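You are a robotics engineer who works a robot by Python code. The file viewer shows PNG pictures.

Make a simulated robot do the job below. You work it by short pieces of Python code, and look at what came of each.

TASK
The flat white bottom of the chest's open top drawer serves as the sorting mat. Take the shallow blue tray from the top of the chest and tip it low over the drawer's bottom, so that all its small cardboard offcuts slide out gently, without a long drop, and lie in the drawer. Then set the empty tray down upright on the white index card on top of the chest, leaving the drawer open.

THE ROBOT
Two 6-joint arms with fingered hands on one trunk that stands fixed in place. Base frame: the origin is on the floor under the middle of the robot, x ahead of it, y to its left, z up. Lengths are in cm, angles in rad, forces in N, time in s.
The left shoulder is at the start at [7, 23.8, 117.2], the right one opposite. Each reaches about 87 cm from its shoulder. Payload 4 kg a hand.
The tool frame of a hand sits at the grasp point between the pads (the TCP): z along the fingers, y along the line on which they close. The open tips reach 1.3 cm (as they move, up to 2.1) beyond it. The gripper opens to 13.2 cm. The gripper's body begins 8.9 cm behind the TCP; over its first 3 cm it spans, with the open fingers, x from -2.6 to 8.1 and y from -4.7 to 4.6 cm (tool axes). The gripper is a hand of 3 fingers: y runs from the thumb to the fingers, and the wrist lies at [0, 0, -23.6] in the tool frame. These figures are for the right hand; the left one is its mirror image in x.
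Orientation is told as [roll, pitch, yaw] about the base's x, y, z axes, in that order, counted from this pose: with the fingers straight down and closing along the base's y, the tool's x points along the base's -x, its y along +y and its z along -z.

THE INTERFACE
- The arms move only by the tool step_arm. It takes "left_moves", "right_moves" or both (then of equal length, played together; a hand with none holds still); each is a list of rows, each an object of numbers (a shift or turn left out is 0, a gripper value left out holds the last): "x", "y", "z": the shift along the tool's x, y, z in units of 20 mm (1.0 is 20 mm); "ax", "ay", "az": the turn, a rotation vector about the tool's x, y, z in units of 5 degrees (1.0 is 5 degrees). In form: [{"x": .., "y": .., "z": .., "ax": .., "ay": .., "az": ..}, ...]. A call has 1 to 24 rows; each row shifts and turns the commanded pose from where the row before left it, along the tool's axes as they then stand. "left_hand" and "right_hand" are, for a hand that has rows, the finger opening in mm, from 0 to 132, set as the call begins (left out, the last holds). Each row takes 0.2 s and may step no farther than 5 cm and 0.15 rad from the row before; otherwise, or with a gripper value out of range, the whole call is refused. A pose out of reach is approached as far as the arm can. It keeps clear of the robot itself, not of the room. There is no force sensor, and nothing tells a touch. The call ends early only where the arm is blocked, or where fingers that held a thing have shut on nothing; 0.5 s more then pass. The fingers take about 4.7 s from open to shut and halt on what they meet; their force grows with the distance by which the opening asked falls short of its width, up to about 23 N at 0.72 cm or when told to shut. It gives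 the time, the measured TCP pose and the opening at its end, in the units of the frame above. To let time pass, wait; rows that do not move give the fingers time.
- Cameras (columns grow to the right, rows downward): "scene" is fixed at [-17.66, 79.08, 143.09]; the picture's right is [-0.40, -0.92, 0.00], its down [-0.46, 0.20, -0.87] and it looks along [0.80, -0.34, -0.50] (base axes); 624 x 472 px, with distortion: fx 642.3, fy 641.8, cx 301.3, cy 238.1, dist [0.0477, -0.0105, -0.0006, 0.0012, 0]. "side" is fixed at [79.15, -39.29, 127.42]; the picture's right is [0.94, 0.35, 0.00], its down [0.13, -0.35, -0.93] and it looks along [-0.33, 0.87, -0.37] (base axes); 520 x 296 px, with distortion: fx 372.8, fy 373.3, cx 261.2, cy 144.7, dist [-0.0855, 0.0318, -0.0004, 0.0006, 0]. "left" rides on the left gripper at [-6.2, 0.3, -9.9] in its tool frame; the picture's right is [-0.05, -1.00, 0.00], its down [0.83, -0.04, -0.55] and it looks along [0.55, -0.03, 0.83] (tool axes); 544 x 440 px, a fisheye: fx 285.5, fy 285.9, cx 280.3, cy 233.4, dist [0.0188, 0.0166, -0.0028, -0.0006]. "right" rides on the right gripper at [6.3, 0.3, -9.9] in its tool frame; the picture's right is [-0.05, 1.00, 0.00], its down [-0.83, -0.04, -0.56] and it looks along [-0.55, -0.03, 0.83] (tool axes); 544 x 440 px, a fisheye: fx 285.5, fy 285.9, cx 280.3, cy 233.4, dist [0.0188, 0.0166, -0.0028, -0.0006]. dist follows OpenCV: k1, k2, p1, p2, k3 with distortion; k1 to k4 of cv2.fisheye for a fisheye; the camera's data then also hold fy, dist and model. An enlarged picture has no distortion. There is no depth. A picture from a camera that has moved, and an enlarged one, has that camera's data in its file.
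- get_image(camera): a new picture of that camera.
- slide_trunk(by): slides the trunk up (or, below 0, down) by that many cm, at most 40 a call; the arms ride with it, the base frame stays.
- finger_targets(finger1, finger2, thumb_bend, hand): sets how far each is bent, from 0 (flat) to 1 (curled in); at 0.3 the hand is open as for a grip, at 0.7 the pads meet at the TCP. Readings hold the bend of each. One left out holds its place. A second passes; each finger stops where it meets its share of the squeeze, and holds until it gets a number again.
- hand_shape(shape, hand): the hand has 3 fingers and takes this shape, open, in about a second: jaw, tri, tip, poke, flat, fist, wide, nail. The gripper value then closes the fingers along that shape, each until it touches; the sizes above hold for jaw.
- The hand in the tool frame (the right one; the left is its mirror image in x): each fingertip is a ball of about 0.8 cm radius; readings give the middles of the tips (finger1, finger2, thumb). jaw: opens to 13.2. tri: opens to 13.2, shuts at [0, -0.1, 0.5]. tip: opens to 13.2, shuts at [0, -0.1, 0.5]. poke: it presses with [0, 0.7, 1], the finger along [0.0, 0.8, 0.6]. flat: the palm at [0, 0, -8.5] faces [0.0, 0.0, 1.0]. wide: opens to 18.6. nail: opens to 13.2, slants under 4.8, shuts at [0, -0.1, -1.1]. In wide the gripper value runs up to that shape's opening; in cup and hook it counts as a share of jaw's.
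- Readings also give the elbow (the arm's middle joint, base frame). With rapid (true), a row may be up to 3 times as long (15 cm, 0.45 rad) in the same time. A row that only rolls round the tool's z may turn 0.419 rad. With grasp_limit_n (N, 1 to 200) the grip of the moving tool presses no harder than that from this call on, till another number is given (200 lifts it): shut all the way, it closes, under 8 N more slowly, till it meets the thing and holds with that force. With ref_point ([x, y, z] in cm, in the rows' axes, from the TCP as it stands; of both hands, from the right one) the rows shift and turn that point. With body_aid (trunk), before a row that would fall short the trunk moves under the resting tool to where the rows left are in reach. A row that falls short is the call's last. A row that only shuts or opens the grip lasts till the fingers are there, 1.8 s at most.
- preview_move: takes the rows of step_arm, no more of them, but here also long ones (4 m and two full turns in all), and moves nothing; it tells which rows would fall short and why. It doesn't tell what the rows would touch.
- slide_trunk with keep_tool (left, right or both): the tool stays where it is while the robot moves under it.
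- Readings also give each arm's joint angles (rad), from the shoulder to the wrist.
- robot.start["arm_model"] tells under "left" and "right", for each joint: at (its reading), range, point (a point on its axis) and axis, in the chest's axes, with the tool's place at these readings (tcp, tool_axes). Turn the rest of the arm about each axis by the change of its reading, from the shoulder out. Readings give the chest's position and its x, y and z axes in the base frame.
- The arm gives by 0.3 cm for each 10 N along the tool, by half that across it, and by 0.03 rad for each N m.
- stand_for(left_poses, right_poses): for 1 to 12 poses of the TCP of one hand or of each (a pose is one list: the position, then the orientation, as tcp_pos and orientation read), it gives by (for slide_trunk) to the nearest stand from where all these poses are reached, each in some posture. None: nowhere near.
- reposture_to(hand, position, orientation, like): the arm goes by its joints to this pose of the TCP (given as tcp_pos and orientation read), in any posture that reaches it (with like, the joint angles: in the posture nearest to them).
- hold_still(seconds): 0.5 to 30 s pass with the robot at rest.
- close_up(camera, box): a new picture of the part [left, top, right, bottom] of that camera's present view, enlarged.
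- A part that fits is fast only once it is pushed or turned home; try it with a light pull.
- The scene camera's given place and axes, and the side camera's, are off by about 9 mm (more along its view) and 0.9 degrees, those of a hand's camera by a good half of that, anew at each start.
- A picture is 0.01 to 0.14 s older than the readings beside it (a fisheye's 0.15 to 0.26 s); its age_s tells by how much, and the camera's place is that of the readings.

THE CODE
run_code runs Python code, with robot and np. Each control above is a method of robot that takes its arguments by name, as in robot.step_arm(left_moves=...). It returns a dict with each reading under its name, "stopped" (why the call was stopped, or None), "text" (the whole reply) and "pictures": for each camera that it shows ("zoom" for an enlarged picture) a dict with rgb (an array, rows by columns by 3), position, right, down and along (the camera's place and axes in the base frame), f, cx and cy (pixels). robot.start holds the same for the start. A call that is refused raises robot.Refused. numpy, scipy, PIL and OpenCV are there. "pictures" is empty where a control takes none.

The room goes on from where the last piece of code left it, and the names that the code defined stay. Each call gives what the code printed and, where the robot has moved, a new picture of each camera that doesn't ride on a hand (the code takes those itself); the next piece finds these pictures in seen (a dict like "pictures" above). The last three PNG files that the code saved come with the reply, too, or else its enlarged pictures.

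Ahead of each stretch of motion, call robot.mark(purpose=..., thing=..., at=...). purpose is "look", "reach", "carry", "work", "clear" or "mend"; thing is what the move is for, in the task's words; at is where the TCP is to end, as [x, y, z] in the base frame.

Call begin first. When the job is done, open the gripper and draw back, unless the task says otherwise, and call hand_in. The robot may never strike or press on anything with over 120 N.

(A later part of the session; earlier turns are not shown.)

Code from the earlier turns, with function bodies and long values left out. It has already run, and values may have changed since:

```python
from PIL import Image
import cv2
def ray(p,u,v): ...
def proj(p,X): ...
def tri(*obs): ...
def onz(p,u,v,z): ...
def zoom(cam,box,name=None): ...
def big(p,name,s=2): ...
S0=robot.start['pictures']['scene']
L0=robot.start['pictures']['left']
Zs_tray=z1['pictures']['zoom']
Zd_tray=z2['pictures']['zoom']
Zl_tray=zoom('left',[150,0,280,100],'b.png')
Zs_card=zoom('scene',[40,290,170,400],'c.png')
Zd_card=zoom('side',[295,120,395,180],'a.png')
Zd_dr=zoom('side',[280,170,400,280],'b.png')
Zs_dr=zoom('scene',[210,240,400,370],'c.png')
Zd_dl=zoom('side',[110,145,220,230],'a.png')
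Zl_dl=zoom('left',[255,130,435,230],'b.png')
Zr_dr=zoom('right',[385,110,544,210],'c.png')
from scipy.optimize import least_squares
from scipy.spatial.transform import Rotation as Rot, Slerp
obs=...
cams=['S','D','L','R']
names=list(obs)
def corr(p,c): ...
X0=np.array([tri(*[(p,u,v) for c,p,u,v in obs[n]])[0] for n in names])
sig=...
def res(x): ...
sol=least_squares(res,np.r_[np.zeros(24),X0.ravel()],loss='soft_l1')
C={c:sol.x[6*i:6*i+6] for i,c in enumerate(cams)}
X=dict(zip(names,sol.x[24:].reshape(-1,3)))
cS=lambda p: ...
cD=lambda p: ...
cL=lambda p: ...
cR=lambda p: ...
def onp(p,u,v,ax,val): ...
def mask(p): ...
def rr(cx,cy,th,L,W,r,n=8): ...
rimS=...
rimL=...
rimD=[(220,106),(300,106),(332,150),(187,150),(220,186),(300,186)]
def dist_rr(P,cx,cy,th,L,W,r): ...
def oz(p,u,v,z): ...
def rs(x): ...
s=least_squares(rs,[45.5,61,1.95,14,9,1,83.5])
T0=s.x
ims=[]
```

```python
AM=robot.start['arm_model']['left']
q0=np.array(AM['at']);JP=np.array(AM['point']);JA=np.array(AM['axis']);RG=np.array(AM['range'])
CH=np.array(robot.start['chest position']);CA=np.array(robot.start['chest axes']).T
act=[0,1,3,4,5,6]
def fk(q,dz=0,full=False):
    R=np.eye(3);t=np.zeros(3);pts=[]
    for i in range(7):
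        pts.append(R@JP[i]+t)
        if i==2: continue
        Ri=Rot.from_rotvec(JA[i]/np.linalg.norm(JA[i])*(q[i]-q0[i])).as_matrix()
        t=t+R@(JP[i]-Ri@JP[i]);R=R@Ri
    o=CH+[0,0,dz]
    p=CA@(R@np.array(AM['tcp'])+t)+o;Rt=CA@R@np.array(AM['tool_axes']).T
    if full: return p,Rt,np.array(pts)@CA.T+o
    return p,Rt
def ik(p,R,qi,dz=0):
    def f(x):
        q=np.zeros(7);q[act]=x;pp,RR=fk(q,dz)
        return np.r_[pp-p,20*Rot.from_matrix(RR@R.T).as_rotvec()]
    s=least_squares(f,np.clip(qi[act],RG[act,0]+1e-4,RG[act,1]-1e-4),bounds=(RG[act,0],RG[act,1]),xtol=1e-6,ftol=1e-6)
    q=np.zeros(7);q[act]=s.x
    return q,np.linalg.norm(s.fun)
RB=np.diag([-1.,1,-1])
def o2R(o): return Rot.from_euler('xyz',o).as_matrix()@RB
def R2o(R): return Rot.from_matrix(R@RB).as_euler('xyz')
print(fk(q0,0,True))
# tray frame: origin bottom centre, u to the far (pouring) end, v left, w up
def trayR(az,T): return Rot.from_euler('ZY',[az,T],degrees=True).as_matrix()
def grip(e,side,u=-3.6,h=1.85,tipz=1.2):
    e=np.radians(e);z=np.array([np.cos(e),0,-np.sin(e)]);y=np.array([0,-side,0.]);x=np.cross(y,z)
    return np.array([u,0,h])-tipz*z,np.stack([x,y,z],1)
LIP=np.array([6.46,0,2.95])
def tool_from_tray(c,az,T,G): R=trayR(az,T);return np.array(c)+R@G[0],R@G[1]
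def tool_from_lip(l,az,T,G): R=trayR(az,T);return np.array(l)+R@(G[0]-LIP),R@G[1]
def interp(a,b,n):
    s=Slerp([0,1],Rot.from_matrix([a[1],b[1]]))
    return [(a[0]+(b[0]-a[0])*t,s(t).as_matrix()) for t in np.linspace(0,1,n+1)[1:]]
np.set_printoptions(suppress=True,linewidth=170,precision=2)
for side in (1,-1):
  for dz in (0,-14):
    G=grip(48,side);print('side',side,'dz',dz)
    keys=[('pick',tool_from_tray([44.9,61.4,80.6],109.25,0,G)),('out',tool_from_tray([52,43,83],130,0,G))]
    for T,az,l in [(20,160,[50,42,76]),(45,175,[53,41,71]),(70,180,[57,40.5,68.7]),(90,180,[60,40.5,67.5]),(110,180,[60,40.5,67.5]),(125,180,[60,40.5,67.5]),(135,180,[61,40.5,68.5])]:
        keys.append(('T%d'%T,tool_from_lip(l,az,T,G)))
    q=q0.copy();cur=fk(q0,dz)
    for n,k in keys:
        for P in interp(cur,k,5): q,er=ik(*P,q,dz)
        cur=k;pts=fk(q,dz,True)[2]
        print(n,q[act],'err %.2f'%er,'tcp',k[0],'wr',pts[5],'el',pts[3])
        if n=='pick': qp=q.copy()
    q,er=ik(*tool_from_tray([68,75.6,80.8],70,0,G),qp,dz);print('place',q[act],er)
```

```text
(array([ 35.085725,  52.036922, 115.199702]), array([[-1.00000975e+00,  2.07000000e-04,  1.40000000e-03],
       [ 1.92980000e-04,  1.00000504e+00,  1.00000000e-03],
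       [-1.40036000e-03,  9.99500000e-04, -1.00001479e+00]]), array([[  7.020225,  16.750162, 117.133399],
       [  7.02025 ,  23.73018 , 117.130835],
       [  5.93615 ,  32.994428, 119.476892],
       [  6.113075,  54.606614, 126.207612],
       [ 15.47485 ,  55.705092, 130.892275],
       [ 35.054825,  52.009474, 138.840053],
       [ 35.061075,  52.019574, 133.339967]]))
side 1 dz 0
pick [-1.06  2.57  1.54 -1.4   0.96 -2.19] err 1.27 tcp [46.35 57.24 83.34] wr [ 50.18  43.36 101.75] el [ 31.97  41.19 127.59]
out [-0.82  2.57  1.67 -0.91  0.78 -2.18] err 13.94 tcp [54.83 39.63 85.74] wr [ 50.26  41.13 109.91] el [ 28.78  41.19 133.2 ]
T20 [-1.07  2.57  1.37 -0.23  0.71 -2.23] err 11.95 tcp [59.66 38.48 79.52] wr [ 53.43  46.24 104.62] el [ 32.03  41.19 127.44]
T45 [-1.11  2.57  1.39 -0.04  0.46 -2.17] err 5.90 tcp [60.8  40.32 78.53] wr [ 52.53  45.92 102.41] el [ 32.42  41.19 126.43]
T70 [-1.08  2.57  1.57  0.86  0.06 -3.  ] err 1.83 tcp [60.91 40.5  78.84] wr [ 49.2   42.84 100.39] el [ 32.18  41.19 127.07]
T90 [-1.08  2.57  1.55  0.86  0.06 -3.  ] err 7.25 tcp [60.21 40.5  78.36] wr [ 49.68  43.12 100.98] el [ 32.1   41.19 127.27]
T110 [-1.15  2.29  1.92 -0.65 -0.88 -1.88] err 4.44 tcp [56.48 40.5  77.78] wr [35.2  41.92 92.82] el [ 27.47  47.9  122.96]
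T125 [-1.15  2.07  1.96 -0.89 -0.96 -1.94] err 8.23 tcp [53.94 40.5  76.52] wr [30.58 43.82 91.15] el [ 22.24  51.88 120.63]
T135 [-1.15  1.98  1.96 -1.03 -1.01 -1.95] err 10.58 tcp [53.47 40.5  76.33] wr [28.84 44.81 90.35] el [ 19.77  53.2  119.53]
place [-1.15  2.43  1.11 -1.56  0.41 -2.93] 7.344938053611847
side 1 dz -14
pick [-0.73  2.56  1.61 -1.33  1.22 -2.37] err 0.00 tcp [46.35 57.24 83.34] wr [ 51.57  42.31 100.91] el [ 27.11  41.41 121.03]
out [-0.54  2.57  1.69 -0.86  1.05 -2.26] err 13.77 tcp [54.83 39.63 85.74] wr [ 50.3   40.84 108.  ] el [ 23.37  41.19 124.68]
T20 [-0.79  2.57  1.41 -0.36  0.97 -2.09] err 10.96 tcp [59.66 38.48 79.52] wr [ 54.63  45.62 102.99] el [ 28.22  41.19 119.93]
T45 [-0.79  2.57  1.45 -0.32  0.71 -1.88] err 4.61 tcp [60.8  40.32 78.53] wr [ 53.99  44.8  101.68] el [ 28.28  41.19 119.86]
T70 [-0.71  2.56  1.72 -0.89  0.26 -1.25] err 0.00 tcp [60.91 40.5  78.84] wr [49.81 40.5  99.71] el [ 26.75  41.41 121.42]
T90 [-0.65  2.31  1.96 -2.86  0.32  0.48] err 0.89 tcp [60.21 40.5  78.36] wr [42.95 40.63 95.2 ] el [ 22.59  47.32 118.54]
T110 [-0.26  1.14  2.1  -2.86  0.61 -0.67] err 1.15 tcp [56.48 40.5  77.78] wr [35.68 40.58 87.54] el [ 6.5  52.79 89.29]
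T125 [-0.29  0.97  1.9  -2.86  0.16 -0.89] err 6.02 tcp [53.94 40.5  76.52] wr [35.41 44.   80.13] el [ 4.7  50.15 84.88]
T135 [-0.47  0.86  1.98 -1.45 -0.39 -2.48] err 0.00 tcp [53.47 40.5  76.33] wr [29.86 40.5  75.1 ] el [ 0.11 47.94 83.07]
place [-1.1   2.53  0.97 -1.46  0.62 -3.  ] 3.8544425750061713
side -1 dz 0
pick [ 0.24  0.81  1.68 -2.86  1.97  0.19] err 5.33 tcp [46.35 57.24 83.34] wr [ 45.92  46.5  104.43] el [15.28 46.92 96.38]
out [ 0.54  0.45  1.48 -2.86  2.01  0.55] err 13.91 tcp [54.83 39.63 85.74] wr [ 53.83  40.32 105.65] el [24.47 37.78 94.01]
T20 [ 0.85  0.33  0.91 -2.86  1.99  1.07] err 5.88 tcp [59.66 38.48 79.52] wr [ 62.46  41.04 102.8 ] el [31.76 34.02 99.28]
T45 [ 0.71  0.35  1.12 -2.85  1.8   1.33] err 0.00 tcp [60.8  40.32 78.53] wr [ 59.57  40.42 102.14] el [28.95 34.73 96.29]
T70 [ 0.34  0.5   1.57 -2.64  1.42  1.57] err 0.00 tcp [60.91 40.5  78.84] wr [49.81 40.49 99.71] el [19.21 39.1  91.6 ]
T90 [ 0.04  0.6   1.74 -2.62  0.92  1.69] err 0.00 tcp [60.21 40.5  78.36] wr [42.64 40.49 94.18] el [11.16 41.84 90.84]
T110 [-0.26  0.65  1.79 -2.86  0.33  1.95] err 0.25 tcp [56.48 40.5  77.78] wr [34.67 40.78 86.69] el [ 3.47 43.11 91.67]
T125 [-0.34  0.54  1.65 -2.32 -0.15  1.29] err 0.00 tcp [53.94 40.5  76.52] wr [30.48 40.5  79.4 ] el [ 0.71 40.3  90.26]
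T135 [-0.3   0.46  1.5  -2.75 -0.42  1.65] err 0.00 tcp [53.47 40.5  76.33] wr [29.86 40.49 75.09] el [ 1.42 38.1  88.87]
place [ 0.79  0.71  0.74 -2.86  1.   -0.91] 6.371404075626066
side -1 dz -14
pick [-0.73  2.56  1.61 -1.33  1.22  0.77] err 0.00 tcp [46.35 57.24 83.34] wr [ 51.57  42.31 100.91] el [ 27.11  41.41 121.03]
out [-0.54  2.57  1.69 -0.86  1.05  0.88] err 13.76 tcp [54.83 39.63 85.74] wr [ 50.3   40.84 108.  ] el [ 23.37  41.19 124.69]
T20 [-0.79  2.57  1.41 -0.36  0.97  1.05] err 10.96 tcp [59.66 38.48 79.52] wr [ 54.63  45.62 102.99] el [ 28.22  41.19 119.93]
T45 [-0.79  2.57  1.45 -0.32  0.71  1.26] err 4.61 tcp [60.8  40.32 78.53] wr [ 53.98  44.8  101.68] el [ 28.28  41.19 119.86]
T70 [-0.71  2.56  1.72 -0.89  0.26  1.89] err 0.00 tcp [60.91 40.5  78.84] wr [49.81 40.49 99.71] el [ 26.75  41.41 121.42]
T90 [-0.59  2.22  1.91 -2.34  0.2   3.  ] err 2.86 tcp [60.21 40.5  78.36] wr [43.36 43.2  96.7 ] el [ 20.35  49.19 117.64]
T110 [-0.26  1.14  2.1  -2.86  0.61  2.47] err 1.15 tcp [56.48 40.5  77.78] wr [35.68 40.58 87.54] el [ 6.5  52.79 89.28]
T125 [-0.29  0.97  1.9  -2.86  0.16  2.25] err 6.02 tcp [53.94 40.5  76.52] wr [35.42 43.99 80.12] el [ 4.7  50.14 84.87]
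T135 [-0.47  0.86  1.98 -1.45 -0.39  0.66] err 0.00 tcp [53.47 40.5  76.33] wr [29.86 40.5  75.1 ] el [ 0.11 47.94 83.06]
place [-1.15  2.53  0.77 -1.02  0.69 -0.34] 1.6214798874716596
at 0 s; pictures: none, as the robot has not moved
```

```python
print('table corner',tri((cL(Zl_dl),287,435),(cD(Zd_dl),108,171)),'cork',tri((cL(Zl_dl),262,490),(cD(Zd_dl),88,124)))
BOX={'top':([15.9,53.1,78.2],[77.5,100,80.6]),'floor':([20,26,60],[73.4,65,66.0]),'wnear':([20.1,26.2,60],[21.4,65,74.8]),'wfar':([72,26.2,60],[73.4,65,74.8]),
'wfront':([20,26.2,60],[73.4,27.4,74.8]),'panel':([17.2,24.6,60],[76.3,26.2,78.0]),'scale':([20,60.5,80],[36.8,82.1,82.7]),'table':([-100,30,0],[13,100,79.5]),
'cubes':([41,73.6,80],[55.4,77.2,83.5]),'jug':([64,86.5,80],[76,97,100])}
def sd_box(P,b):
    lo,hi=np.array(b[0]),np.array(b[1]);q=np.abs(P-(lo+hi)/2)-(hi-lo)/2
    return np.linalg.norm(np.maximum(q,0),axis=1)+np.minimum(q.max(1),0)
GC=np.array([59.05,76.1,82.0]);GR=Rot.from_euler('z',20,degrees=True).as_matrix()
def hand_spheres(half=5.3):
    S=[]
    for x,s in ((1.2,1),(-1.2,1),(0,-1)):
        ch=[(half,1.2,.85),(half+.6,-1.0,1.2),(half+.3,-3.8,1.4),(3.2,-9,1.4)]
        for a,b in zip(ch[:-1],ch[1:]):
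            for t in (0,.33,.66):
                y,z,r=np.array(a)*(1-t)+np.array(b)*t;S.append(('fing',x,s*y,z,r))
    for z in (-10.5,-13):
        for y in (-2.2,0,2.2): S.append(('palm',0,y,z,3.0))
    for z in (-9.4,-12.5):
        for y in (-2,2): S.append(('cam',-7.7,y,z,.5))
    for z,r in ((-17,3.5),(-20,3.5),(-23.6,5)): S.append(('wrist',0,0,z,r))
    return np.array([s[0] for s in S]),np.array([s[1:] for s in S],float)
TP=np.array([[a,b,z] for a,b in rr(0,0,0,12.92,8.96,1.27,4) for z in (0,2.95)])
def clear(P,q,dz,G,held=True,half=5.3):
    nm,S=hand_spheres(half);p,R=P
    pts=[S[:,:3]@R.T+p];rad=[S[:,3]];nms=list(nm)
    J=fk(q,dz,True)[2]
    for t,r in ((0,6.2),(.2,4.6),(.4,4.4),(.6,3.5),(.8,4)):
        pts.append([J[3]*(1-t)+J[5]*t]);rad.append([r]);nms.append('arm')
    if held:
        pts.append(((TP-G[0])@G[1])@R.T+p);rad.append(np.zeros(len(TP)));nms+=['tray']*len(TP)
    pts=np.vstack(pts);rad=np.concatenate(rad);nms=np.array(nms);out=[]
    D={b:sd_box(pts,BOX[b])-rad for b in BOX}
    D['green']=sd_box((pts-GC)@GR,([-1.4]*3,[1.4]*3))-rad
    for b,d in D.items():
        for n in set(nms): out.append((round(float(d[nms==n].min()),1),str(n),b))
    return sorted(out)
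def show(keys,q,G,n=3):
    cur=None
    for nme,k,dz in keys:
        for P in (interp(cur,k,3) if cur else [k]): q,er=ik(*P,q,dz)
        cur=k
        print(nme,q[act],'e%.2f'%er,k[0].round(1),' '.join('%s/%s %.1f'%(b,c,a) for a,b,c in clear(k,q,dz,G)[:n]))
    return q
G=grip(41,-1)
for dzp in (6,10):
  keys=[('pick',tool_from_tray([44.9,61.4,80.6],109.25,0,G),0),('lift',tool_from_tray([44.9,61.4,80.6+dzp],109.25,0,G),dzp),('out',tool_from_tray([47,43,82],112,0,G),dzp)]
  for T,az,l in [(8,120,[45,47,76]),(20,135,[46,46,71]),(35,155,[48,44.5,70.4]),(50,175,[50,43,69.9]),(70,192,[54,42,69]),(90,200,[58,43,67.7]),(110,200,[60,44,67.7]),(125,200,[61,44.5,67.7]),(135,200,[62,45,68]),(145,200,[63,45,70.5])]:
    keys.append(('T%d'%T,tool_from_lip(l,az,T,G),dzp))
  show(keys,np.array([.5,.4,0,1.3,-2,1.85,0]),G)
for az,dz in ((66,0),(72,-6),(75,-10),(77,-16)):
  show([('place%d'%az,tool_from_tray([68.2,75.6,80.8],az,0,G),dz)],np.array([1.2,.5,0,.4,-2,1,-.5]),G,4)
```

```text
table corner (array([ 9.77, 33.89, 75.46]), [0.07, 0.07]) cork (array([ 6.53, 35.86, 78.29]), [0.01, 0.01])
pick [ 0.19  0.84  1.74 -2.86  1.95  0.21] e7.36 [46.4 57.1 83.2] tray/top -0.0 fing/top 0.1 tray/scale 2.1
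lift [ 0.19  0.84  1.74 -2.86  1.95  0.21] e7.36 [46.4 57.1 89.2] tray/scale 4.4 tray/cubes 5.9 tray/top 6.0
out [ 0.21  0.53  1.83 -2.86  2.01  0.36] e13.62 [48.7 38.8 84.6] tray/top 3.2 fing/panel 9.5 tray/panel 10.3
T8 [ 0.35  0.39  1.47 -2.86  1.98  0.49] e12.14 [50.5 37.6 77.2] fing/panel 4.3 tray/top 4.8 fing/wfront 4.9
T20 [ 0.51  0.35  1.14 -2.86  1.85  0.67] e8.41 [53.4 38.6 74.5] tray/floor 2.2 fing/wfront 4.4 fing/panel 5.0
T35 [ 0.65  0.35  0.95 -2.86  1.78  0.95] e3.35 [56.3 40.6 76.4] tray/floor 2.0 fing/top 6.1 fing/wfront 6.4
T50 [ 0.58  0.39  1.1  -2.81  1.7   1.31] e0.00 [57.3 42.4 78.1] tray/floor 2.0 fing/top 3.7 tray/top 6.3
T70 [ 0.3   0.48  1.48 -2.74  1.43  1.74] e0.00 [58.  42.8 79.2] tray/floor 2.0 fing/top 3.4 tray/top 5.3
T90 [ 0.07  0.5   1.65 -2.86  1.04  1.98] e1.17 [58.3 43.1 78.7] tray/floor 1.7 fing/top 3.5 tray/top 4.9
T110 [-0.13  0.56  1.65 -2.86  0.54  2.02] e4.19 [56.8 42.8 78.1] tray/floor 1.7 fing/top 3.8 tray/top 5.3
T125 [-0.2   0.31  1.54 -1.18 -0.33  0.  ] e0.00 [55.3 42.4 76.9] tray/floor 1.7 fing/top 4.4 wrist/panel 4.6
T135 [-0.17  0.26  1.35 -2.1  -0.42  0.86] e0.00 [54.9 42.4 76. ] tray/floor 2.0 cam/floor 2.4 wrist/wfront 2.5
T145 [-0.12  0.22  1.2  -2.45 -0.64  1.18] e0.00 [54.7 42.  77. ] cam/floor 1.6 wrist/wfront 1.6 arm/table 2.2
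pick [ 0.19  0.84  1.74 -2.86  1.95  0.21] e7.36 [46.4 57.1 83.2] tray/top -0.0 fing/top 0.1 tray/scale 2.1
lift [ 0.19  0.84  1.74 -2.86  1.95  0.21] e7.36 [46.4 57.1 93.2] tray/scale 8.2 tray/cubes 8.7 tray/top 10.0
out [ 0.23  0.48  1.72 -2.86  2.01  0.36] e13.78 [48.7 38.8 84.6] tray/top 3.2 fing/panel 9.5 tray/panel 10.3
T8 [ 0.33  0.37  1.37 -2.86  1.87  0.47] e12.56 [50.5 37.6 77.2] fing/panel 4.3 tray/top 4.8 fing/wfront 4.9
T20 [ 0.51  0.33  1.02 -2.86  1.73  0.65] e8.80 [53.4 38.6 74.5] tray/floor 2.2 fing/wfront 4.4 fing/panel 5.0
T35 [ 0.66  0.34  0.83 -2.86  1.65  0.92] e3.70 [56.3 40.6 76.4] tray/floor 2.0 fing/top 6.1 fing/wfront 6.4
T50 [ 0.59  0.37  0.98 -2.83  1.58  1.28] e0.00 [57.3 42.4 78.1] tray/floor 2.0 fing/top 3.7 tray/top 6.3
T70 [ 0.29  0.44  1.38 -2.77  1.33  1.7 ] e0.00 [58.  42.8 79.2] tray/floor 2.0 fing/top 3.4 tray/top 5.3
T90 [ 0.07  0.46  1.53 -2.86  0.93  1.93] e1.50 [58.3 43.1 78.7] tray/floor 1.7 fing/top 3.5 tray/top 4.9
T110 [-0.11  0.48  1.5  -2.86  0.39  1.93] e4.07 [56.8 42.8 78.1] tray/floor 1.7 fing/top 3.8 tray/top 5.3
T125 [-0.15  0.27  1.37  1.53  0.3  -2.74] e0.00 [55.3 42.4 76.9] tray/floor 1.7 fing/top 4.4 wrist/panel 4.6
T135 [-0.1   0.22  1.14  0.78  0.5  -2.02] e0.00 [54.9 42.4 76. ] tray/floor 2.0 cam/floor 2.4 wrist/wfront 2.5
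T145 [-0.02  0.19  0.95  0.54  0.76 -1.81] e0.00 [54.7 42.  77. ] cam/floor 1.6 wrist/wfront 1.6 wrist/panel 2.8
place66 [ 0.71  0.72  0.81 -2.86  0.91 -0.94] e6.31 [66.4 71.5 83.4] tray/top 0.2 fing/green 0.3 fing/top 0.3 tray/green 2.8
place72 [ 0.72  0.77  0.96 -2.86  1.09 -0.84] e7.55 [66.8 71.3 83.4] tray/top 0.2 fing/top 0.3 fing/green 0.7 tray/green 3.5
place75 [ 0.75  0.79  1.03 -2.86  1.19 -0.8 ] e8.23 [67.  71.2 83.4] tray/top 0.2 fing/top 0.3 fing/green 1.0 tray/jug 3.8
place77 [ 0.81  0.82  1.11 -2.86  1.29 -0.8 ] e8.82 [67.2 71.2 83.4] tray/top 0.2 fing/top 0.3 fing/green 1.1 arm/top 3.5
at 0 s; pictures: none, as the robot has not moved
```

```python
G=grip(41,1)
qs=np.array([.5,.4,0,1.3,-.7,-1.85,0])
for dzp,azp in ((6,200),(6,165)):
  keys=[('pick',tool_from_tray([44.9,61.4,80.6],109.25,0,G),0),('lift',tool_from_tray([44.9,61.4,80.6+dzp],109.25,0,G),dzp),('out',tool_from_tray([47,43,82],112,0,G),dzp)]
  k=(azp-180)/20
  for T,az,l in [(8,120,[45,47,76]),(20,135,[46,46,71]),(35,155,[48,44.5,70.4]),(50,min(azp,175),[50,43,69.9]),(70,min(azp,192),[54,41+k,69]),(90,azp,[58,41+2*k,67.7]),(110,azp,[60,41+3*k,67.7]),(125,azp,[61,41+3.5*k,67.7]),(135,azp,[62,41+4*k,68]),(145,azp,[63,41+4*k,70.5])]:
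    keys.append(('T%d'%T,tool_from_lip(l,az,T,G),dzp))
  show(keys,qs,G)
for az,dz in ((66,0),(72,-6),(75,-10),(77,-16)):
  show([('place%d'%az,tool_from_tray([68.2,75.6,80.8],az,0,G),dz)],np.array([1.2,.5,0,.4,-.7,-1,-.5]),G,4)
Pg=tool_from_tray([44.9,61.4,80.6],109.25,0,G)
for back,up in ((6,4),(3,8),(0,10)):
    Pp=(Pg[0]-back*Pg[1][:,2]+[0,0,up],Pg[1]);qp,er=ik(*Pp,qs,0);print(Pp[0],qp,er)
a=fk(q0)[0];b=Pp[0]
for t in np.linspace(0,1,11):
    p,R=fk(q0+(qp-q0)*t);s=np.clip((p-a)@(b-a)/((b-a)@(b-a)),0,1);print(p,R[:,2],round(np.linalg.norm(p-a-s*(b-a)),1))
```

```text
pick [ 0.42  0.44  1.45 -0.49 -1.98 -0.06] e0.00 [46.4 57.1 83.2] tray/top -0.0 fing/top 0.1 tray/scale 2.1
lift [ 0.42  0.44  1.45 -0.49 -1.98 -0.06] e0.00 [46.4 57.1 89.2] tray/scale 4.4 tray/cubes 5.9 tray/top 6.0
out [ 0.46 -0.04  1.34 -0.92 -2.01  0.08] e0.23 [48.7 38.8 84.6] tray/top 3.2 cam/panel 6.5 cam/wfront 9.7
T8 [ 0.56  0.01  1.02 -0.64 -1.91  0.4 ] e0.00 [50.5 37.6 77.2] cam/panel 0.8 cam/wfront 4.0 tray/top 4.8
T20 [ 0.73  0.12  0.72 -0.3  -1.79  0.67] e0.00 [53.4 38.6 74.5] tray/floor 2.2 cam/panel 2.7 cam/wfront 4.0
T35 [ 0.76  0.26  0.77  0.04 -1.75  0.94] e0.00 [56.3 40.6 76.4] tray/floor 2.0 fing/top 5.6 fing/wfront 7.0
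T50 [ 0.58  0.39  1.1   0.33 -1.7   1.31] e0.00 [57.3 42.4 78.1] tray/floor 2.0 fing/top 3.6 tray/top 6.3
T70 [ 0.3   0.48  1.48  0.4  -1.43  1.74] e0.00 [58.  42.8 79.2] tray/floor 2.0 fing/top 3.1 tray/top 5.3
T90 [ 0.07  0.45  1.65  0.17 -1.06  2.01] e0.00 [58.3 43.1 78.7] tray/floor 1.7 fing/top 3.2 tray/top 4.9
T110 [-0.14  0.39  1.69 -0.24 -0.6   2.31] e0.00 [56.8 42.8 78.1] tray/floor 1.7 fing/top 3.6 tray/top 5.3
T125 [-0.21  0.31  1.57 -1.04 -0.35  3.  ] e0.55 [55.3 42.4 76.9] tray/floor 1.7 fing/top 4.2 wrist/panel 4.6
T135 [-0.21  0.29  1.57 -1.1  -0.36  3.  ] e4.07 [54.9 42.4 76. ] tray/floor 2.0 wrist/wfront 2.5 wrist/panel 3.2
T145 [-0.22  0.28  1.62 -1.16 -0.38  3.  ] e6.91 [54.7 42.  77. ] wrist/wfront 1.6 wrist/panel 2.8 wrist/floor 3.6
pick [ 0.42  0.44  1.45 -0.49 -1.98 -0.06] e0.00 [46.4 57.1 83.2] tray/top -0.0 fing/top 0.1 tray/scale 2.1
lift [ 0.42  0.44  1.45 -0.49 -1.98 -0.06] e0.00 [46.4 57.1 89.2] tray/scale 4.4 tray/cubes 5.9 tray/top 6.0
out [ 0.46 -0.04  1.34 -0.92 -2.01  0.08] e0.23 [48.7 38.8 84.6] tray/top 3.2 cam/panel 6.5 cam/wfront 9.7
T8 [ 0.56  0.01  1.02 -0.64 -1.91  0.4 ] e0.00 [50.5 37.6 77.2] cam/panel 0.8 cam/wfront 4.0 tray/top 4.8
T20 [ 0.73  0.12  0.72 -0.3  -1.79  0.67] e0.00 [53.4 38.6 74.5] tray/floor 2.2 cam/panel 2.7 cam/wfront 4.0
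T35 [ 0.76  0.26  0.77  0.04 -1.75  0.94] e0.00 [56.3 40.6 76.4] tray/floor 2.0 fing/top 5.6 fing/wfront 7.0
T50 [ 0.57  0.37  1.14  0.32 -1.71  1.15] e0.00 [57.  41.1 78.1] tray/floor 2.0 fing/top 4.8 tray/top 7.7
T70 [ 0.31  0.48  1.47  0.58 -1.44  1.27] e0.00 [57.9 39.2 79.2] tray/floor 2.0 fing/panel 6.5 fing/top 6.5
T90 [ 0.06  0.6   1.57  0.81 -0.95  1.25] e0.00 [58.3 39.4 78.7] tray/floor 1.7 fing/top 6.0 fing/wfront 6.5
T110 [-0.15  0.64  1.55  1.25 -0.42  0.87] e0.00 [56.7 39.6 78.1] tray/floor 1.7 fing/top 5.6 palm/top 6.2
T125 [-0.19  0.57  1.37  2.42 -0.38 -0.37] e0.00 [55.2 39.9 76.9] tray/floor 1.7 wrist/top 2.5 palm/top 4.8
T135 [-0.13  0.49  1.16  2.79 -0.62 -0.8 ] e0.00 [54.7 39.9 76. ] tray/floor 2.0 wrist/top 2.1 arm/wnear 4.3
T145 [-0.03  0.46  0.94  2.86 -0.9  -0.9 ] e0.95 [54.5 40.3 77. ] wrist/top 2.7 arm/wnear 3.4 wrist/floor 3.6
place66 [ 1.    0.53  0.4  -0.39 -0.86 -0.62] e0.00 [66.4 71.5 83.4] tray/top 0.2 fing/top 0.3 fing/green 0.4 cam/top 2.7
place72 [ 1.12  0.51  0.41 -0.46 -1.02 -0.58] e0.00 [66.8 71.3 83.4] tray/top 0.2 fing/top 0.3 fing/green 1.0 cam/top 2.7
place75 [ 1.22  0.5   0.36 -0.53 -1.08 -0.57] e0.00 [67.  71.2 83.4] tray/top 0.2 fing/top 0.3 fing/green 1.3 cam/top 2.7
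place77 [ 1.35  0.5   0.32 -0.58 -1.16 -0.6 ] e0.00 [67.2 71.2 83.4] tray/top 0.2 fing/top 0.3 fing/green 1.6 cam/top 2.7
[47.88 52.87 91.17] [ 0.5   0.31  0.    1.56 -0.76 -2.01 -0.23] 3.2240748433125175
[47.13 55.01 93.21] [ 0.5   0.38  0.    1.57 -0.72 -2.01 -0.25] 3.8524101812156952
[46.39 57.15 93.24] [ 0.49  0.45  0.    1.56 -0.63 -2.01 -0.23] 3.7048318872300454
[ 35.09  52.04 115.2 ] [ 0.  0. -1.] 0.0
[ 45.36  47.16 114.43] [ 0.37 -0.27 -0.89] 10.6
[ 53.92  43.28 117.98] [ 0.66 -0.47 -0.59] 20.5
[ 60.01  42.49 123.95] [ 0.84 -0.51 -0.18] 28.0
[ 63.47  45.66 129.63] [ 0.91 -0.36  0.22] 32.5
[ 64.55  52.09 132.36] [ 0.87 -0.05  0.49] 34.1
[ 63.74  59.78 130.38] [0.75 0.34 0.56] 33.3
[ 61.45  66.07 123.48] [0.58 0.7  0.41] 30.1
[ 57.98  68.54 113.01] [0.36 0.93 0.1 ] 23.7
[ 53.49  65.85 101.5 ] [ 0.1   0.96 -0.27] 13.8
[48.21 58.16 91.9 ] [-0.18  0.8  -0.57] 2.5
at 0 s; pictures: none, as the robot has not moved
```

```python
from scipy.interpolate import PchipInterpolator, CubicSpline
import time
JAn=JA/np.maximum(np.linalg.norm(JA,axis=1,keepdims=True),1e-9)
def fkv(Q,dz):
    n=len(Q);R=np.tile(CA,(n,1,1));t=np.tile(CH+[0,0,dz],(n,1));P=[];A=[]
    for k,i in enumerate(act):
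        P.append(R@JP[i]+t);A.append(R@JAn[i])
        Ri=Rot.from_rotvec(np.outer(Q[:,k]-q0[i],JAn[i])).as_matrix()
        t=t+np.einsum('nij,nj->ni',R,JP[i]-Ri@JP[i]);R=R@Ri
    return R@np.array(AM['tcp'])+t,R@np.array(AM['tool_axes']).T,np.stack(P,1),np.stack(A,1)
def ikv(p,R,Q,dz,it=6):
    Q=Q.copy()
    for _ in range(it):
        pp,RR,P,A=fkv(Q,dz)
        e=np.c_[p-pp,20*Rot.from_matrix(R@RR.transpose(0,2,1)).as_rotvec()]
        J=np.concatenate([np.cross(A,pp[:,None]-P),20*A],2)
        d=np.linalg.solve(J@J.transpose(0,2,1)+.05*np.eye(6),(J@e[...,None]))[...,0]
        Q+=d*np.minimum(1,.5/np.maximum(np.abs(d).max(1,keepdims=True),1e-9))
    return Q,np.linalg.norm(e,axis=1),P
def ikseq(p,R,q,dz):
    out=[];er=[];Ps=[];q=np.atleast_2d(q)
    for a,b in zip(p,R):
        q,e,P=ikv(a[None],b[None],q,dz,12);out.append(q[0]);er.append(e[0]);Ps.append(P[0])
    return np.array(out),np.array(er),np.array(Ps)
MID=np.array([0,0,1.5])
def poses(V,G):  # V rows: centre x,y, lowest z, az, T
    Rt=Rot.from_euler('ZY',V[:,3:5],degrees=True).as_matrix()
    T=np.radians(V[:,4]);c=V[:,:3].copy();c[:,2]+=6.46*np.abs(np.sin(T))+1.5*np.abs(np.cos(T))
    return c+Rt@(G[0]-MID),Rt@G[1]
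def report(V,G,dz,q,step=1):
    p,R=poses(V,G);Q,e,P=ikseq(p,R,q,dz)
    for i in range(0,len(V),step):
        q7=np.zeros(7);q7[act]=Q[i]
        print(V[i].round(1),Q[i],'e%.1f'%e[i],p[i].round(1),' '.join('%s/%s %.1f'%(b,c,a) for a,b,c in [k for k in clear((p[i],R[i]),q7,dz,G) if k[1:]!=('tray','floor')][:2]))
    return Q
K=np.array([[44.9,61.4,80.6,109.25,0],[45.3,60,82.4,109.25,0],[47,52,82.8,110,0],[47.5,43.8,81,113,3],[46.5,43.3,75,119,9],[45.5,43.5,69.5,127,16],[46.5,42.5,68,137,28],[49,40.5,68,150,48],[52,38.5,67.8,160,75],[55,37,67.6,162,100],[57,36.5,67.6,162,120],[58,36.5,67.8,162,135],[58.5,36.5,69.5,162,145]])
s=np.arange(len(K));V=PchipInterpolator(s,K)(np.linspace(0,s[-1],25))
for dz in (9,):
    print(dz);Q=report(V,G,dz,qs[act])
```

```text
9
[ 44.9  61.4  80.6 109.2   0. ] [ 0.38  0.37  1.23 -0.51 -1.77  0.09] e0.0 [46.4 57.1 83.2] tray/top -0.0 fing/top 0.1
[ 45.   61.   81.7 109.2   0. ] [ 0.39  0.37  1.26 -0.51 -1.81  0.07] e0.0 [46.5 56.7 84.4] tray/top 1.1 fing/top 1.2
[ 45.3  60.   82.4 109.2   0. ] [ 0.39  0.35  1.29 -0.53 -1.83  0.06] e0.0 [46.8 55.7 85. ] tray/top 1.8 fing/top 1.9
[ 46.1  56.7  82.7 109.5   0. ] [ 0.41  0.28  1.3  -0.61 -1.87  0.06] e0.0 [47.6 52.5 85.3] tray/top 2.1 fing/top 2.2
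[ 47.   52.   82.8 110.    0. ] [ 0.44  0.17  1.29 -0.71 -1.91  0.07] e0.0 [48.5 47.8 85.4] tray/top 2.2 fing/top 3.8
[ 47.3  47.   82.2 111.2   1. ] [ 0.45  0.06  1.28 -0.79 -1.94  0.11] e0.0 [49.  42.8 85.1] tray/top 1.6 fing/top 7.3
[ 47.5  43.8  81.  113.    3. ] [ 0.47  0.01  1.25 -0.79 -1.96  0.17] e0.0 [49.2 39.7 84.2] tray/top 2.1 cam/panel 6.9
[ 47.1  43.4  78.4 115.6   5.7] [ 0.48  0.02  1.2  -0.71 -1.94  0.26] e0.0 [49.  39.5 82.1] tray/top 2.3 cam/panel 5.4
[ 46.5  43.3  75.  119.    9. ] [ 0.47  0.05  1.14 -0.6  -1.91  0.35] e0.0 [48.6 39.6 79.3] tray/top 2.3 cam/panel 3.6
[ 45.9  43.4  71.8 122.7  12.2] [ 0.48  0.09  1.08 -0.49 -1.87  0.45] e0.0 [48.1 39.9 76.7] cam/panel 2.7 tray/top 4.1
[ 45.5  43.5  69.5 127.   16. ] [ 0.48  0.12  1.04 -0.38 -1.83  0.53] e0.0 [47.9 40.3 75.1] cam/panel 3.2 cam/wfront 4.1
[ 45.8  43.2  68.5 131.7  21.2] [ 0.48  0.17  1.06 -0.25 -1.83  0.6 ] e0.0 [48.3 40.3 74.9] cam/panel 4.2 cam/wfront 5.3
[ 46.5  42.5  68.  137.   28. ] [ 0.47  0.22  1.12 -0.08 -1.84  0.68] e0.0 [49.  40.2 75.5] cam/panel 5.8 fing/top 7.0
[ 47.6  41.6  68.  143.5  37. ] [ 0.43  0.3   1.23  0.13 -1.83  0.81] e0.0 [49.9 39.9 76.7] fing/top 6.7 fing/wfront 6.9
[ 49.   40.5  68.  150.   48. ] [ 0.34  0.39  1.38  0.36 -1.75  0.97] e0.0 [50.9 39.4 77.9] fing/top 6.8 fing/wfront 6.8
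[ 50.5  39.5  67.9 156.   61.1] [ 0.2   0.5   1.54  0.59 -1.55  1.14] e0.0 [51.5 39.  78.8] fing/wfront 6.4 fing/panel 6.5
[ 52.   38.5  67.8 160.   75. ] [ 0.02  0.6   1.66  0.74 -1.23  1.25] e0.0 [52.1 38.5 79.1] fing/wfront 5.9 fing/panel 6.0
[ 53.6  37.6  67.7 161.4  88. ] [-0.12  0.64  1.68  0.85 -0.89  1.24] e0.0 [52.6 37.9 78.7] fing/wfront 5.2 fing/panel 5.3
[ 55.   37.   67.6 162.  100. ] [-0.2   0.64  1.64  1.02 -0.59  1.07] e0.0 [53.2 37.6 78.5] tray/wfront 4.6 fing/wfront 4.8
[ 56.1  36.7  67.6 162.  110.6] [-0.23  0.59  1.54  1.45 -0.39  0.59] e0.0 [53.6 37.5 78. ] tray/wfront 4.0 fing/wfront 4.5
[ 57.   36.5  67.6 162.  120. ] [-0.2   0.53  1.39  2.13 -0.39 -0.15] e0.0 [53.9 37.5 77.3] tray/wfront 3.6 fing/wfront 4.3
[ 57.6  36.5  67.7 162.  128.1] [-0.15  0.48  1.21  2.54 -0.55 -0.61] e0.0 [54.1 37.6 76.5] wrist/top 3.3 tray/wfront 3.5
[ 58.   36.5  67.8 162.  135. ] [-0.07  0.43  1.01  2.71 -0.74 -0.82] e0.0 [54.2 37.7 75.8] wrist/top 3.1 tray/wfront 3.4
[ 58.3  36.5  68.4 162.  140.6] [ 0.02  0.39  0.82  2.78 -0.92 -0.93] e0.0 [54.3 37.8 75.6] tray/wfront 3.3 arm/wnear 3.6
[ 58.5  36.5  69.5 162.  145. ] [ 0.08  0.37  0.68  2.82 -1.06 -0.98] e0.0 [54.4 37.8 76.1] wrist/floor 2.6 tray/wfront 3.3
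at 0 s; pictures: none, as the robot has not moved
```

```python
from scipy.optimize import minimize
Pg=tool_from_tray([44.92,61.42,80.6],109.25,0,G)
Ppre=(Pg[0]-4*Pg[1][:,2]+[0,0,1.0],Pg[1])
print(Ppre[0],ikseq([Ppre[0]],[Ppre[1]],qs[act],11)[:2])
tt=np.linspace(0,1,21)[:,None]
def cost(q,pr=False):
    p,R,P,A=fkv(q0[act]+(q-q0[act])*tt,0)
    L=np.linalg.norm(np.diff(p,axis=0),axis=1).sum()+np.linalg.norm(Ppre[0]-p[-1])
    ro=Rot.from_matrix(R[1:]@R[:-1].transpose(0,2,1)).magnitude().sum()+Rot.from_matrix(Ppre[1]@R[-1].T).magnitude()
    a,b=p[0],p[-1];s=np.clip((p-a)@(b-a)/((b-a)@(b-a)),0,1);dev=np.linalg.norm(p-a-s[:,None]*(b-a),axis=1).max()
    if pr: print('L',L,'rot',ro,'dev',dev);print(np.c_[p,R[:,:,2]][::2])
    return L+8*ro+300*max(0,q[1]-1.15)**2*10+3000*max(0,q[4]+.75)**2+3*max(0,dev-15)**2+3*max(0,97-p[:,2].min())**2
best=min((minimize(cost,x0,method='Nelder-Mead',options=dict(maxiter=2500)) for x0 in ([-.1,1.,1.7,-.7,-.8,-.8],[0,.9,1.8,-1.2,-1,0])),key=lambda s:s.fun)
qv=best.x;print(qv);cost(qv,True)
pv,Rv,_,_=fkv(qv[None],0);pv,Rv=pv[0],Rv[0]
q=qv
for dz in (3,6,9,11): q=ikseq([pv],[Rv],q,dz)[0][0];print(dz,q)
I=interp((pv,Rv),Ppre,10);print(ikseq([a for a,b in I],[b for a,b in I],q,11)[0])
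print(robot.stand_for(left_poses=[list(Pg[0])+list(R2o(Pg[1])),list(Ppre[0])+list(R2o(Pg[1]))])['text'])
```

```text
[47.4  54.32 86.86] (array([[ 0.41,  0.32,  1.27, -0.57, -1.84,  0.07]]), array([0.]))
[-0.5   1.15  1.73 -1.83 -0.75 -0.42]
L 53.636177715555334 rot 4.974144297980855 dev 8.503110603516522
[[ 35.09  52.04 115.2    0.     0.    -1.  ]
 [ 41.94  51.21 111.1    0.18  -0.06  -0.98]
 [ 48.05  50.32 107.54   0.36  -0.11  -0.93]
 [ 53.23  49.53 104.55   0.52  -0.16  -0.84]
 [ 57.35  48.94 102.13   0.67  -0.19  -0.72]
 [ 60.26  48.64 100.24   0.79  -0.2   -0.58]
 [ 61.86  48.69  98.85   0.89  -0.19  -0.41]
 [ 62.08  49.06  97.89   0.96  -0.17  -0.24]
 [ 60.86  49.71  97.28   0.99  -0.12  -0.06]
 [ 58.21  50.53  96.97   0.99  -0.06   0.12]
 [ 54.16  51.4   96.89   0.95   0.01   0.3 ]]
3 [-0.41  0.99  1.64 -2.07 -0.68 -0.3 ]
6 [-0.35  0.88  1.55 -2.28 -0.67 -0.18]
9 [-0.29  0.78  1.44 -2.47 -0.69 -0.06]
11 [-0.25  0.72  1.36 -2.58 -0.72  0.  ]
[[-0.2   0.57  1.33 -2.41 -0.81 -0.1 ]
 [-0.13  0.43  1.29 -2.26 -0.91 -0.17]
 [-0.06  0.32  1.26 -2.1  -1.02 -0.21]
 [ 0.02  0.23  1.22 -1.94 -1.13 -0.23]
 [ 0.1   0.17  1.2  -1.77 -1.25 -0.23]
 [ 0.18  0.13  1.2  -1.57 -1.37 -0.22]
 [ 0.26  0.13  1.2  -1.36 -1.5  -0.19]
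 [ 0.32  0.16  1.22 -1.13 -1.62 -0.14]
 [ 0.37  0.23  1.25 -0.87 -1.74 -0.06]
 [ 0.41  0.32  1.27 -0.57 -1.84  0.07]]
by: 10.0
at 0 s; pictures: scene, side
```

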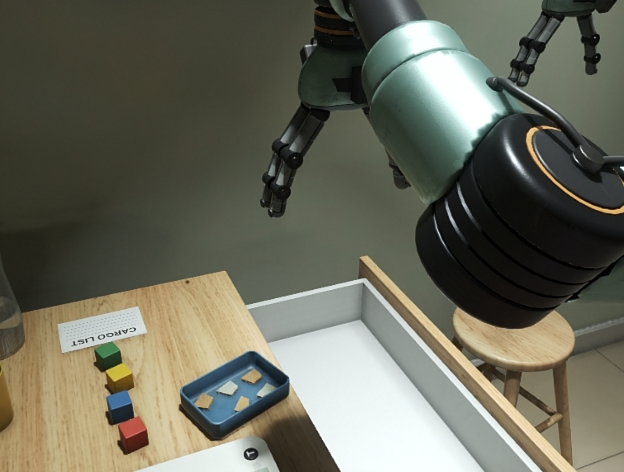

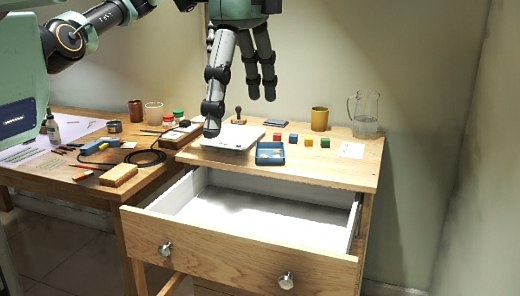

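```python
def cost2(q):
    P=fkv(q[None],0)[2][0]
    return cost(q)+3*max(0,96-P[4,2])**2+500*max(0,-1.45-q[3])**2
best=min((minimize(cost2,x0,method='Nelder-Mead',options=dict(maxiter=2500)) for x0 in ([-.3,1.1,1.8,-1.3,-.8,-.6],[0,.9,1.8,-1.2,-1,0])),key=lambda s:s.fun)
qv=best.x;print(qv);cost(qv,True)
pv,Rv,Pv,_=fkv(qv[None],0);pv,Rv=pv[0],Rv[0];print(Pv[0],Rv)
q=qv
for dz in (3,6,9,11): q=ikseq([pv],[Rv],q,dz)[0][0];print(dz,q)
Ppre=(Pg[0]-5*Pg[1][:,2]+[0,0,1.0],Pg[1])
I=interp((pv,Rv),Ppre,10);QQ=ikseq([a for a,b in I],[b for a,b in I],q,11)[0]
def q7(q): a=np.zeros(7);a[act]=q;return a
for P,q in zip(I,QQ): print(q,P[0],clear(P,q7(q),11,G,False,7.4)[:2])
```

```text
[-0.38  1.15  1.93 -1.43 -0.75 -0.55]
L 62.182224419468206 rot 4.960323904956706 dev 9.390092125759386
[[ 35.09  52.04 115.2    0.     0.    -1.  ]
 [ 41.66  49.71 111.36   0.18  -0.09  -0.98]
 [ 47.49  47.09 108.34   0.35  -0.19  -0.92]
 [ 52.45  44.52 106.18   0.51  -0.29  -0.81]
 [ 56.46  42.35 104.84   0.65  -0.36  -0.67]
 [ 59.47  40.9  104.22   0.77  -0.39  -0.5 ]
 [ 61.39  40.41 104.11   0.87  -0.38  -0.32]
 [ 62.14  40.97 104.28   0.94  -0.32  -0.12]
 [ 61.62  42.58 104.5    0.98  -0.21   0.06]
 [ 59.74  45.07 104.56   0.97  -0.06   0.22]
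 [ 56.41  48.16 104.29   0.92   0.12   0.36]]
[[  7.02  16.75 117.13]
 [  7.02  23.73 117.13]
 [  4.95  53.05 103.99]
 [ 14.8   52.34 100.36]
 [ 34.56  45.38  95.71]
 [ 39.64  46.03  97.7 ]] [[ 0.07  0.37  0.92]
 [-0.99 -0.1   0.12]
 [ 0.14 -0.92  0.36]]
3 [-0.34  1.    1.87 -1.61 -0.65 -0.49]
6 [-0.3   0.88  1.79 -1.81 -0.6  -0.38]
9 [-0.27  0.78  1.7  -2.01 -0.59 -0.25]
11 [-0.25  0.72  1.64 -2.14 -0.59 -0.16]
[-0.2   0.54  1.62 -2.04 -0.69 -0.26] [ 55.53  48.7  102.62] [(12.3, 'wrist', 'top'), (12.4, 'cam', 'top')]
[-0.14  0.39  1.58 -1.95 -0.8  -0.32] [ 54.66  49.25 100.94] [(10.4, 'cam', 'top'), (12.3, 'wrist', 'panel')]
[-0.07  0.27  1.53 -1.86 -0.93 -0.34] [53.78 49.79 99.26] [(9.8, 'cam', 'top'), (9.8, 'wrist', 'panel')]
[ 0.01  0.19  1.48 -1.75 -1.07 -0.35] [52.91 50.34 97.58] [(8.9, 'wrist', 'panel'), (9.8, 'cam', 'top')]
[ 0.09  0.13  1.43 -1.62 -1.22 -0.33] [52.03 50.88 95.91] [(9.5, 'wrist', 'panel'), (10.5, 'fing', 'top')]
[ 0.17  0.11  1.39 -1.47 -1.37 -0.3 ] [51.15 51.43 94.23] [(9.5, 'fing', 'top'), (11.1, 'wrist', 'panel')]
[ 0.25  0.12  1.36 -1.3  -1.51 -0.25] [50.28 51.97 92.55] [(8.3, 'fing', 'top'), (12.4, 'cam', 'top')]
[ 0.32  0.15  1.33 -1.09 -1.65 -0.18] [49.4  52.51 90.87] [(7.1, 'fing', 'top'), (11.5, 'fing', 'scale')]
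[ 0.37  0.22  1.31 -0.86 -1.77 -0.07] [48.53 53.06 89.2 ] [(5.8, 'fing', 'top'), (10.0, 'fing', 'scale')]
[ 0.41  0.3   1.29 -0.59 -1.86  0.06] [47.65 53.6  87.52] [(4.4, 'fing', 'top'), (9.2, 'fing', 'scale')]
at 0 s; pictures: none, as the robot has not moved
```

```python
def st(r):
    global last;last=r
    print({k:r[k] for k in ('stopped','time_s','left_tcp_pos','left_orientation','left_finger_gap','left_bend','left_fingertips','left_joint angles','chest position') if k in r})
robot.mark(purpose='reach',thing='shallow blue tray',at=[float(x) for x in Pg[0].round(1)])
try:
    r=robot.reposture_to(hand='left',position=[float(x) for x in pv],orientation=[float(x) for x in R2o(Rv)],like=[float(x) for x in q7(qv)]);st(r);print(r['text'])
except robot.Refused as e: print('refused',e)
```

```text
refused it found no way there; nothing moved
at 0 s; pictures: scene, side
```

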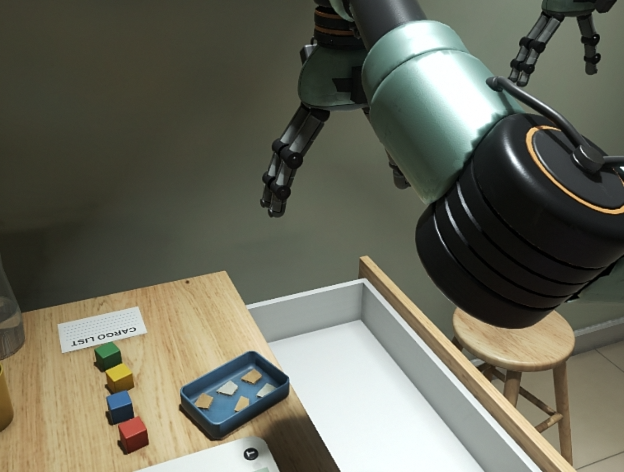

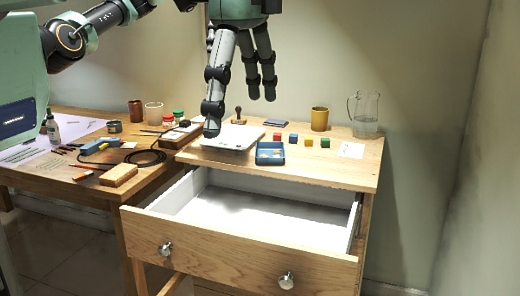

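```python
def rows_of(P0,path):
    out=[];p,R=P0
    for a,b in path:
        d=R.T@(a-p)/2.0;w=np.degrees(Rot.from_matrix(R.T@b).as_rotvec())/5
        out.append(dict(zip(('x','y','z','ax','ay','az'),[float(v) for v in np.r_[d,w]])));p,R=a,b
    return out
def cur(r): return np.array(r['left_tcp_pos'],float),o2R(r['left_orientation'])
P0=cur(robot.start)
p,R,_,_=fkv(q0[act]+(qv-q0[act])*np.linspace(0,1,23)[1:,None],0)
print(R2o(Rv))
r=robot.preview_move(left_moves=rows_of(P0,list(zip(p,R))));print({k:v for k,v in r.items() if k!='pictures'})
r=robot.preview_move(left_moves=rows_of(P0,[Pg]));print(r['text'])
r=robot.preview_move(left_moves=rows_of(P0,list(zip(p,R))+[Pg]));print(r['text'])
r=robot.preview_move(left_moves=rows_of(P0,[(pv,Rv)]));print(r['text'])
```

```text
[-1.95  0.14  1.64]
{'stopped': None, 'text': "left hand would fall short: row 6, 8, 9, 10, 11, 12, 13, 14, 15, 16, 17, 18, 19, 20, 21, 22 (row 6: the arm can't take that pose from this posture; short by 1.7 cm and 0.07 rad; another posture of the arm reaches the last pose; with body_aid the robot looks for a place from which the rows are in reach)\nleft fingertips at the last pose, as now bent (base frame): [[59.4, 48.7, 97.7], [59.6, 46.3, 98.0], [53.8, 49.0, 111.6]]", 'left hand would fall short': "row 6, 8, 9, 10, 11, 12, 13, 14, 15, 16, 17, 18, 19, 20, 21, 22 (row 6: the arm can't take that pose from this posture; short by 1.7 cm and 0.07 rad; another posture of the arm reaches the last pose; with body_aid the robot looks for a place from which the rows are in reach)", 'left fingertips at the last pose, as now bent (base frame)': [[59.4, 48.7, 97.7], [59.6, 46.3, 98.0], [53.8, 49.0, 111.6]]}
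left hand would fall short: row 1 (row 1: joint 2 at its end (1 is at the shoulder); short by 6.7 cm and 0.279 rad; another posture of the arm reaches the last pose; with body_aid the robot looks for a place from which the rows are in reach)
left fingertips at the last pose, as now bent (base frame): [[53.4, 59.2, 82.2], [52.9, 60.7, 84.0], [39.1, 55.0, 83.1]]
left hand would fall short: row 6, 8 (row 6: the arm can't take that pose from this posture; short by 1.7 cm and 0.07 rad; another posture of the arm reaches the last pose; with body_aid the robot looks for a place from which the rows are in reach)
left fingertips at the last pose, as now bent (base frame): [[53.4, 59.2, 82.2], [52.9, 60.7, 84.0], [39.1, 55.0, 83.1]]
left hand would fall short: row 1 (row 1: joint 5 at its end (1 is at the shoulder); short by 22.5 cm and 2.321 rad; another posture of the arm reaches the last pose; with body_aid the robot looks for a place from which the rows are in reach)
left fingertips at the last pose, as now bent (base frame): [[59.4, 48.7, 97.7], [59.5, 46.3, 98.0], [53.8, 49.0, 111.6]]
at 0 s; pictures: scene, side
```

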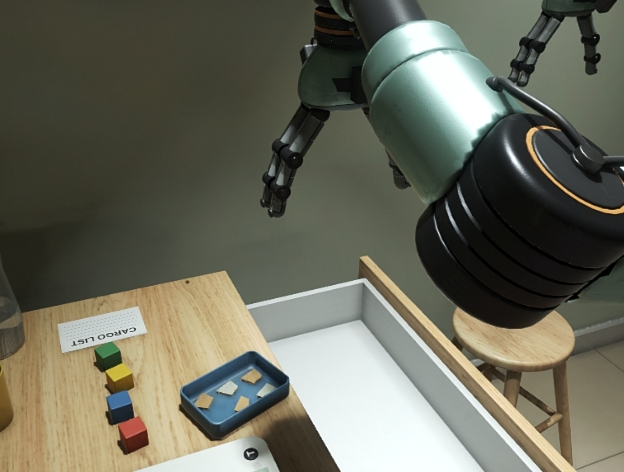

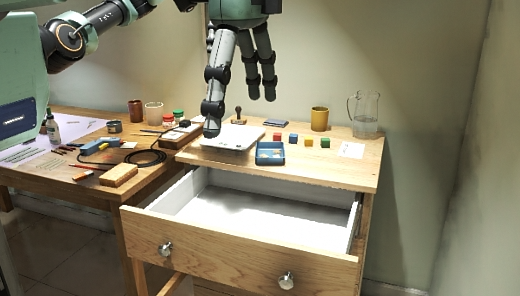

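```python
cands=[]
for t in (0.2,0.35,0.5,0.65):
  for z in (100,106):
    Rr=Slerp([0,1],Rot.from_matrix([Rv,Pg[1]]))(t).as_matrix();pp=pv+(Ppre[0]-pv)*t;pp[2]=z
    I=interp((pv,Rv),(pp,Rr),5);Q,e,P=ikseq([a for a,b in I],[b for a,b in I],qv,0);q=Q[-1]
    p,R,PP,A=fkv(q0[act]+(q-q0[act])*tt,0);a,b=p[0],p[-1];s=np.clip((p-a)@(b-a)/((b-a)@(b-a)),0,1);dev=np.linalg.norm(p-a-s[:,None]*(b-a),axis=1).max()
    dev2=np.linalg.norm(p-a-tt*(b-a),axis=1).max()
    print(t,pp,q,'dev %.1f %.1f'%(dev,dev2),'wrist',P[-1,4],'min wrist z %.1f'%PP[:,4,2].min());cands.append((pp,Rr,q))
p,R,PP,A=fkv(q0[act]+(qv-q0[act])*tt,0);print(np.linalg.norm(p-p[0]-tt*(p[-1]-p[0]),axis=1).max());print(np.c_[PP[:,2],PP[:,4]][::2])
```

```text
0.2 [ 54.66  49.25 100.  ] [-0.17  0.56  1.89 -1.5  -0.8  -0.72] dev 15.7 21.6 wrist [36.76 37.09 90.47] min wrist z 90.5
0.2 [ 54.66  49.25 106.  ] [-0.16  0.7   2.03 -1.24 -0.87 -0.91] dev 17.0 22.5 wrist [36.76 37.09 96.47] min wrist z 96.5
0.35 [ 53.34  50.06 100.  ] [-0.03  0.34  1.89 -1.44 -1.   -0.81] dev 20.5 24.6 wrist [40.07 32.04 92.39] min wrist z 92.4
0.35 [ 53.34  50.06 106.  ] [ 0.02  0.41  2.02 -1.27 -1.04 -1.01] dev 21.1 25.4 wrist [40.07 32.05 98.39] min wrist z 98.4
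0.5 [ 52.03  50.88 100.  ] [ 0.13  0.2   1.86 -1.39 -1.25 -0.83] dev 25.2 27.2 wrist [44.1  28.92 96.3 ] min wrist z 96.3
0.5 [ 52.03  50.88 106.  ] [ 0.21  0.23  1.97 -1.3  -1.28 -1.01] dev 24.8 27.8 wrist [ 44.09  28.92 102.3 ] min wrist z 102.3
0.65 [ 50.72  51.7  100.  ] [ 0.31  0.16  1.8  -1.29 -1.55 -0.8 ] dev 29.6 30.0 wrist [ 48.11  28.26 101.67] min wrist z 101.7
0.65 [ 50.72  51.7  106.  ] [ 0.41  0.18  1.88 -1.27 -1.59 -0.96] dev 28.7 30.2 wrist [ 48.11  28.26 107.67] min wrist z 107.7
17.41677524670667
[[  6.11  54.61 126.21  35.05  52.01 138.84]
 [  7.6   55.13 124.24  37.4   51.92 134.51]
 [  8.76  55.5  122.07  39.2   51.69 129.99]
 [  9.57  55.72 119.76  40.44  51.31 125.37]
 [ 10.01  55.79 117.35  41.12  50.8  120.72]
 [ 10.07  55.7  114.9   41.25  50.16 116.1 ]
 [  9.76  55.47 112.47  40.84  49.4  111.58]
 [  9.07  55.08 110.11  39.94  48.54 107.23]
 [  8.02  54.55 107.87  38.56  47.57 103.1 ]
 [  6.64  53.87 105.82  36.75  46.52  99.25]
 [  4.95  53.05 103.99  34.56  45.38  95.71]]
at 0 s; pictures: none, as the robot has not moved
```

```python
def try_rep(pp,Rr,q):
    try:
        t0=time.time()
        r=robot.reposture_to(hand='left',position=[float(x) for x in pp],orientation=[float(x) for x in R2o(Rr)],like=[float(x) for x in q7(q)]);st(r);print(r['text']);return True
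    except robot.Refused as e: print('refused',pp,q,e,round(time.time()-t0,1));return False
for i in (7,5,3,1):
    if try_rep(*cands[i]): print('took',i,cands[i][2]);break
```

```text
refused [ 50.72  51.7  106.  ] [ 0.41  0.18  1.88 -1.27 -1.59 -0.96] it found no way there; nothing moved 0.1
refused [ 52.03  50.88 106.  ] [ 0.21  0.23  1.97 -1.3  -1.28 -1.01] it found no way there; nothing moved 0.1
refused [ 53.34  50.06 106.  ] [ 0.02  0.41  2.02 -1.27 -1.04 -1.01] it found no way there; nothing moved 0.2
refused [ 54.66  49.25 106.  ] [-0.16  0.7   2.03 -1.24 -0.87 -0.91] it found no way there; nothing moved 0.1
at 0 s; pictures: scene, side
```

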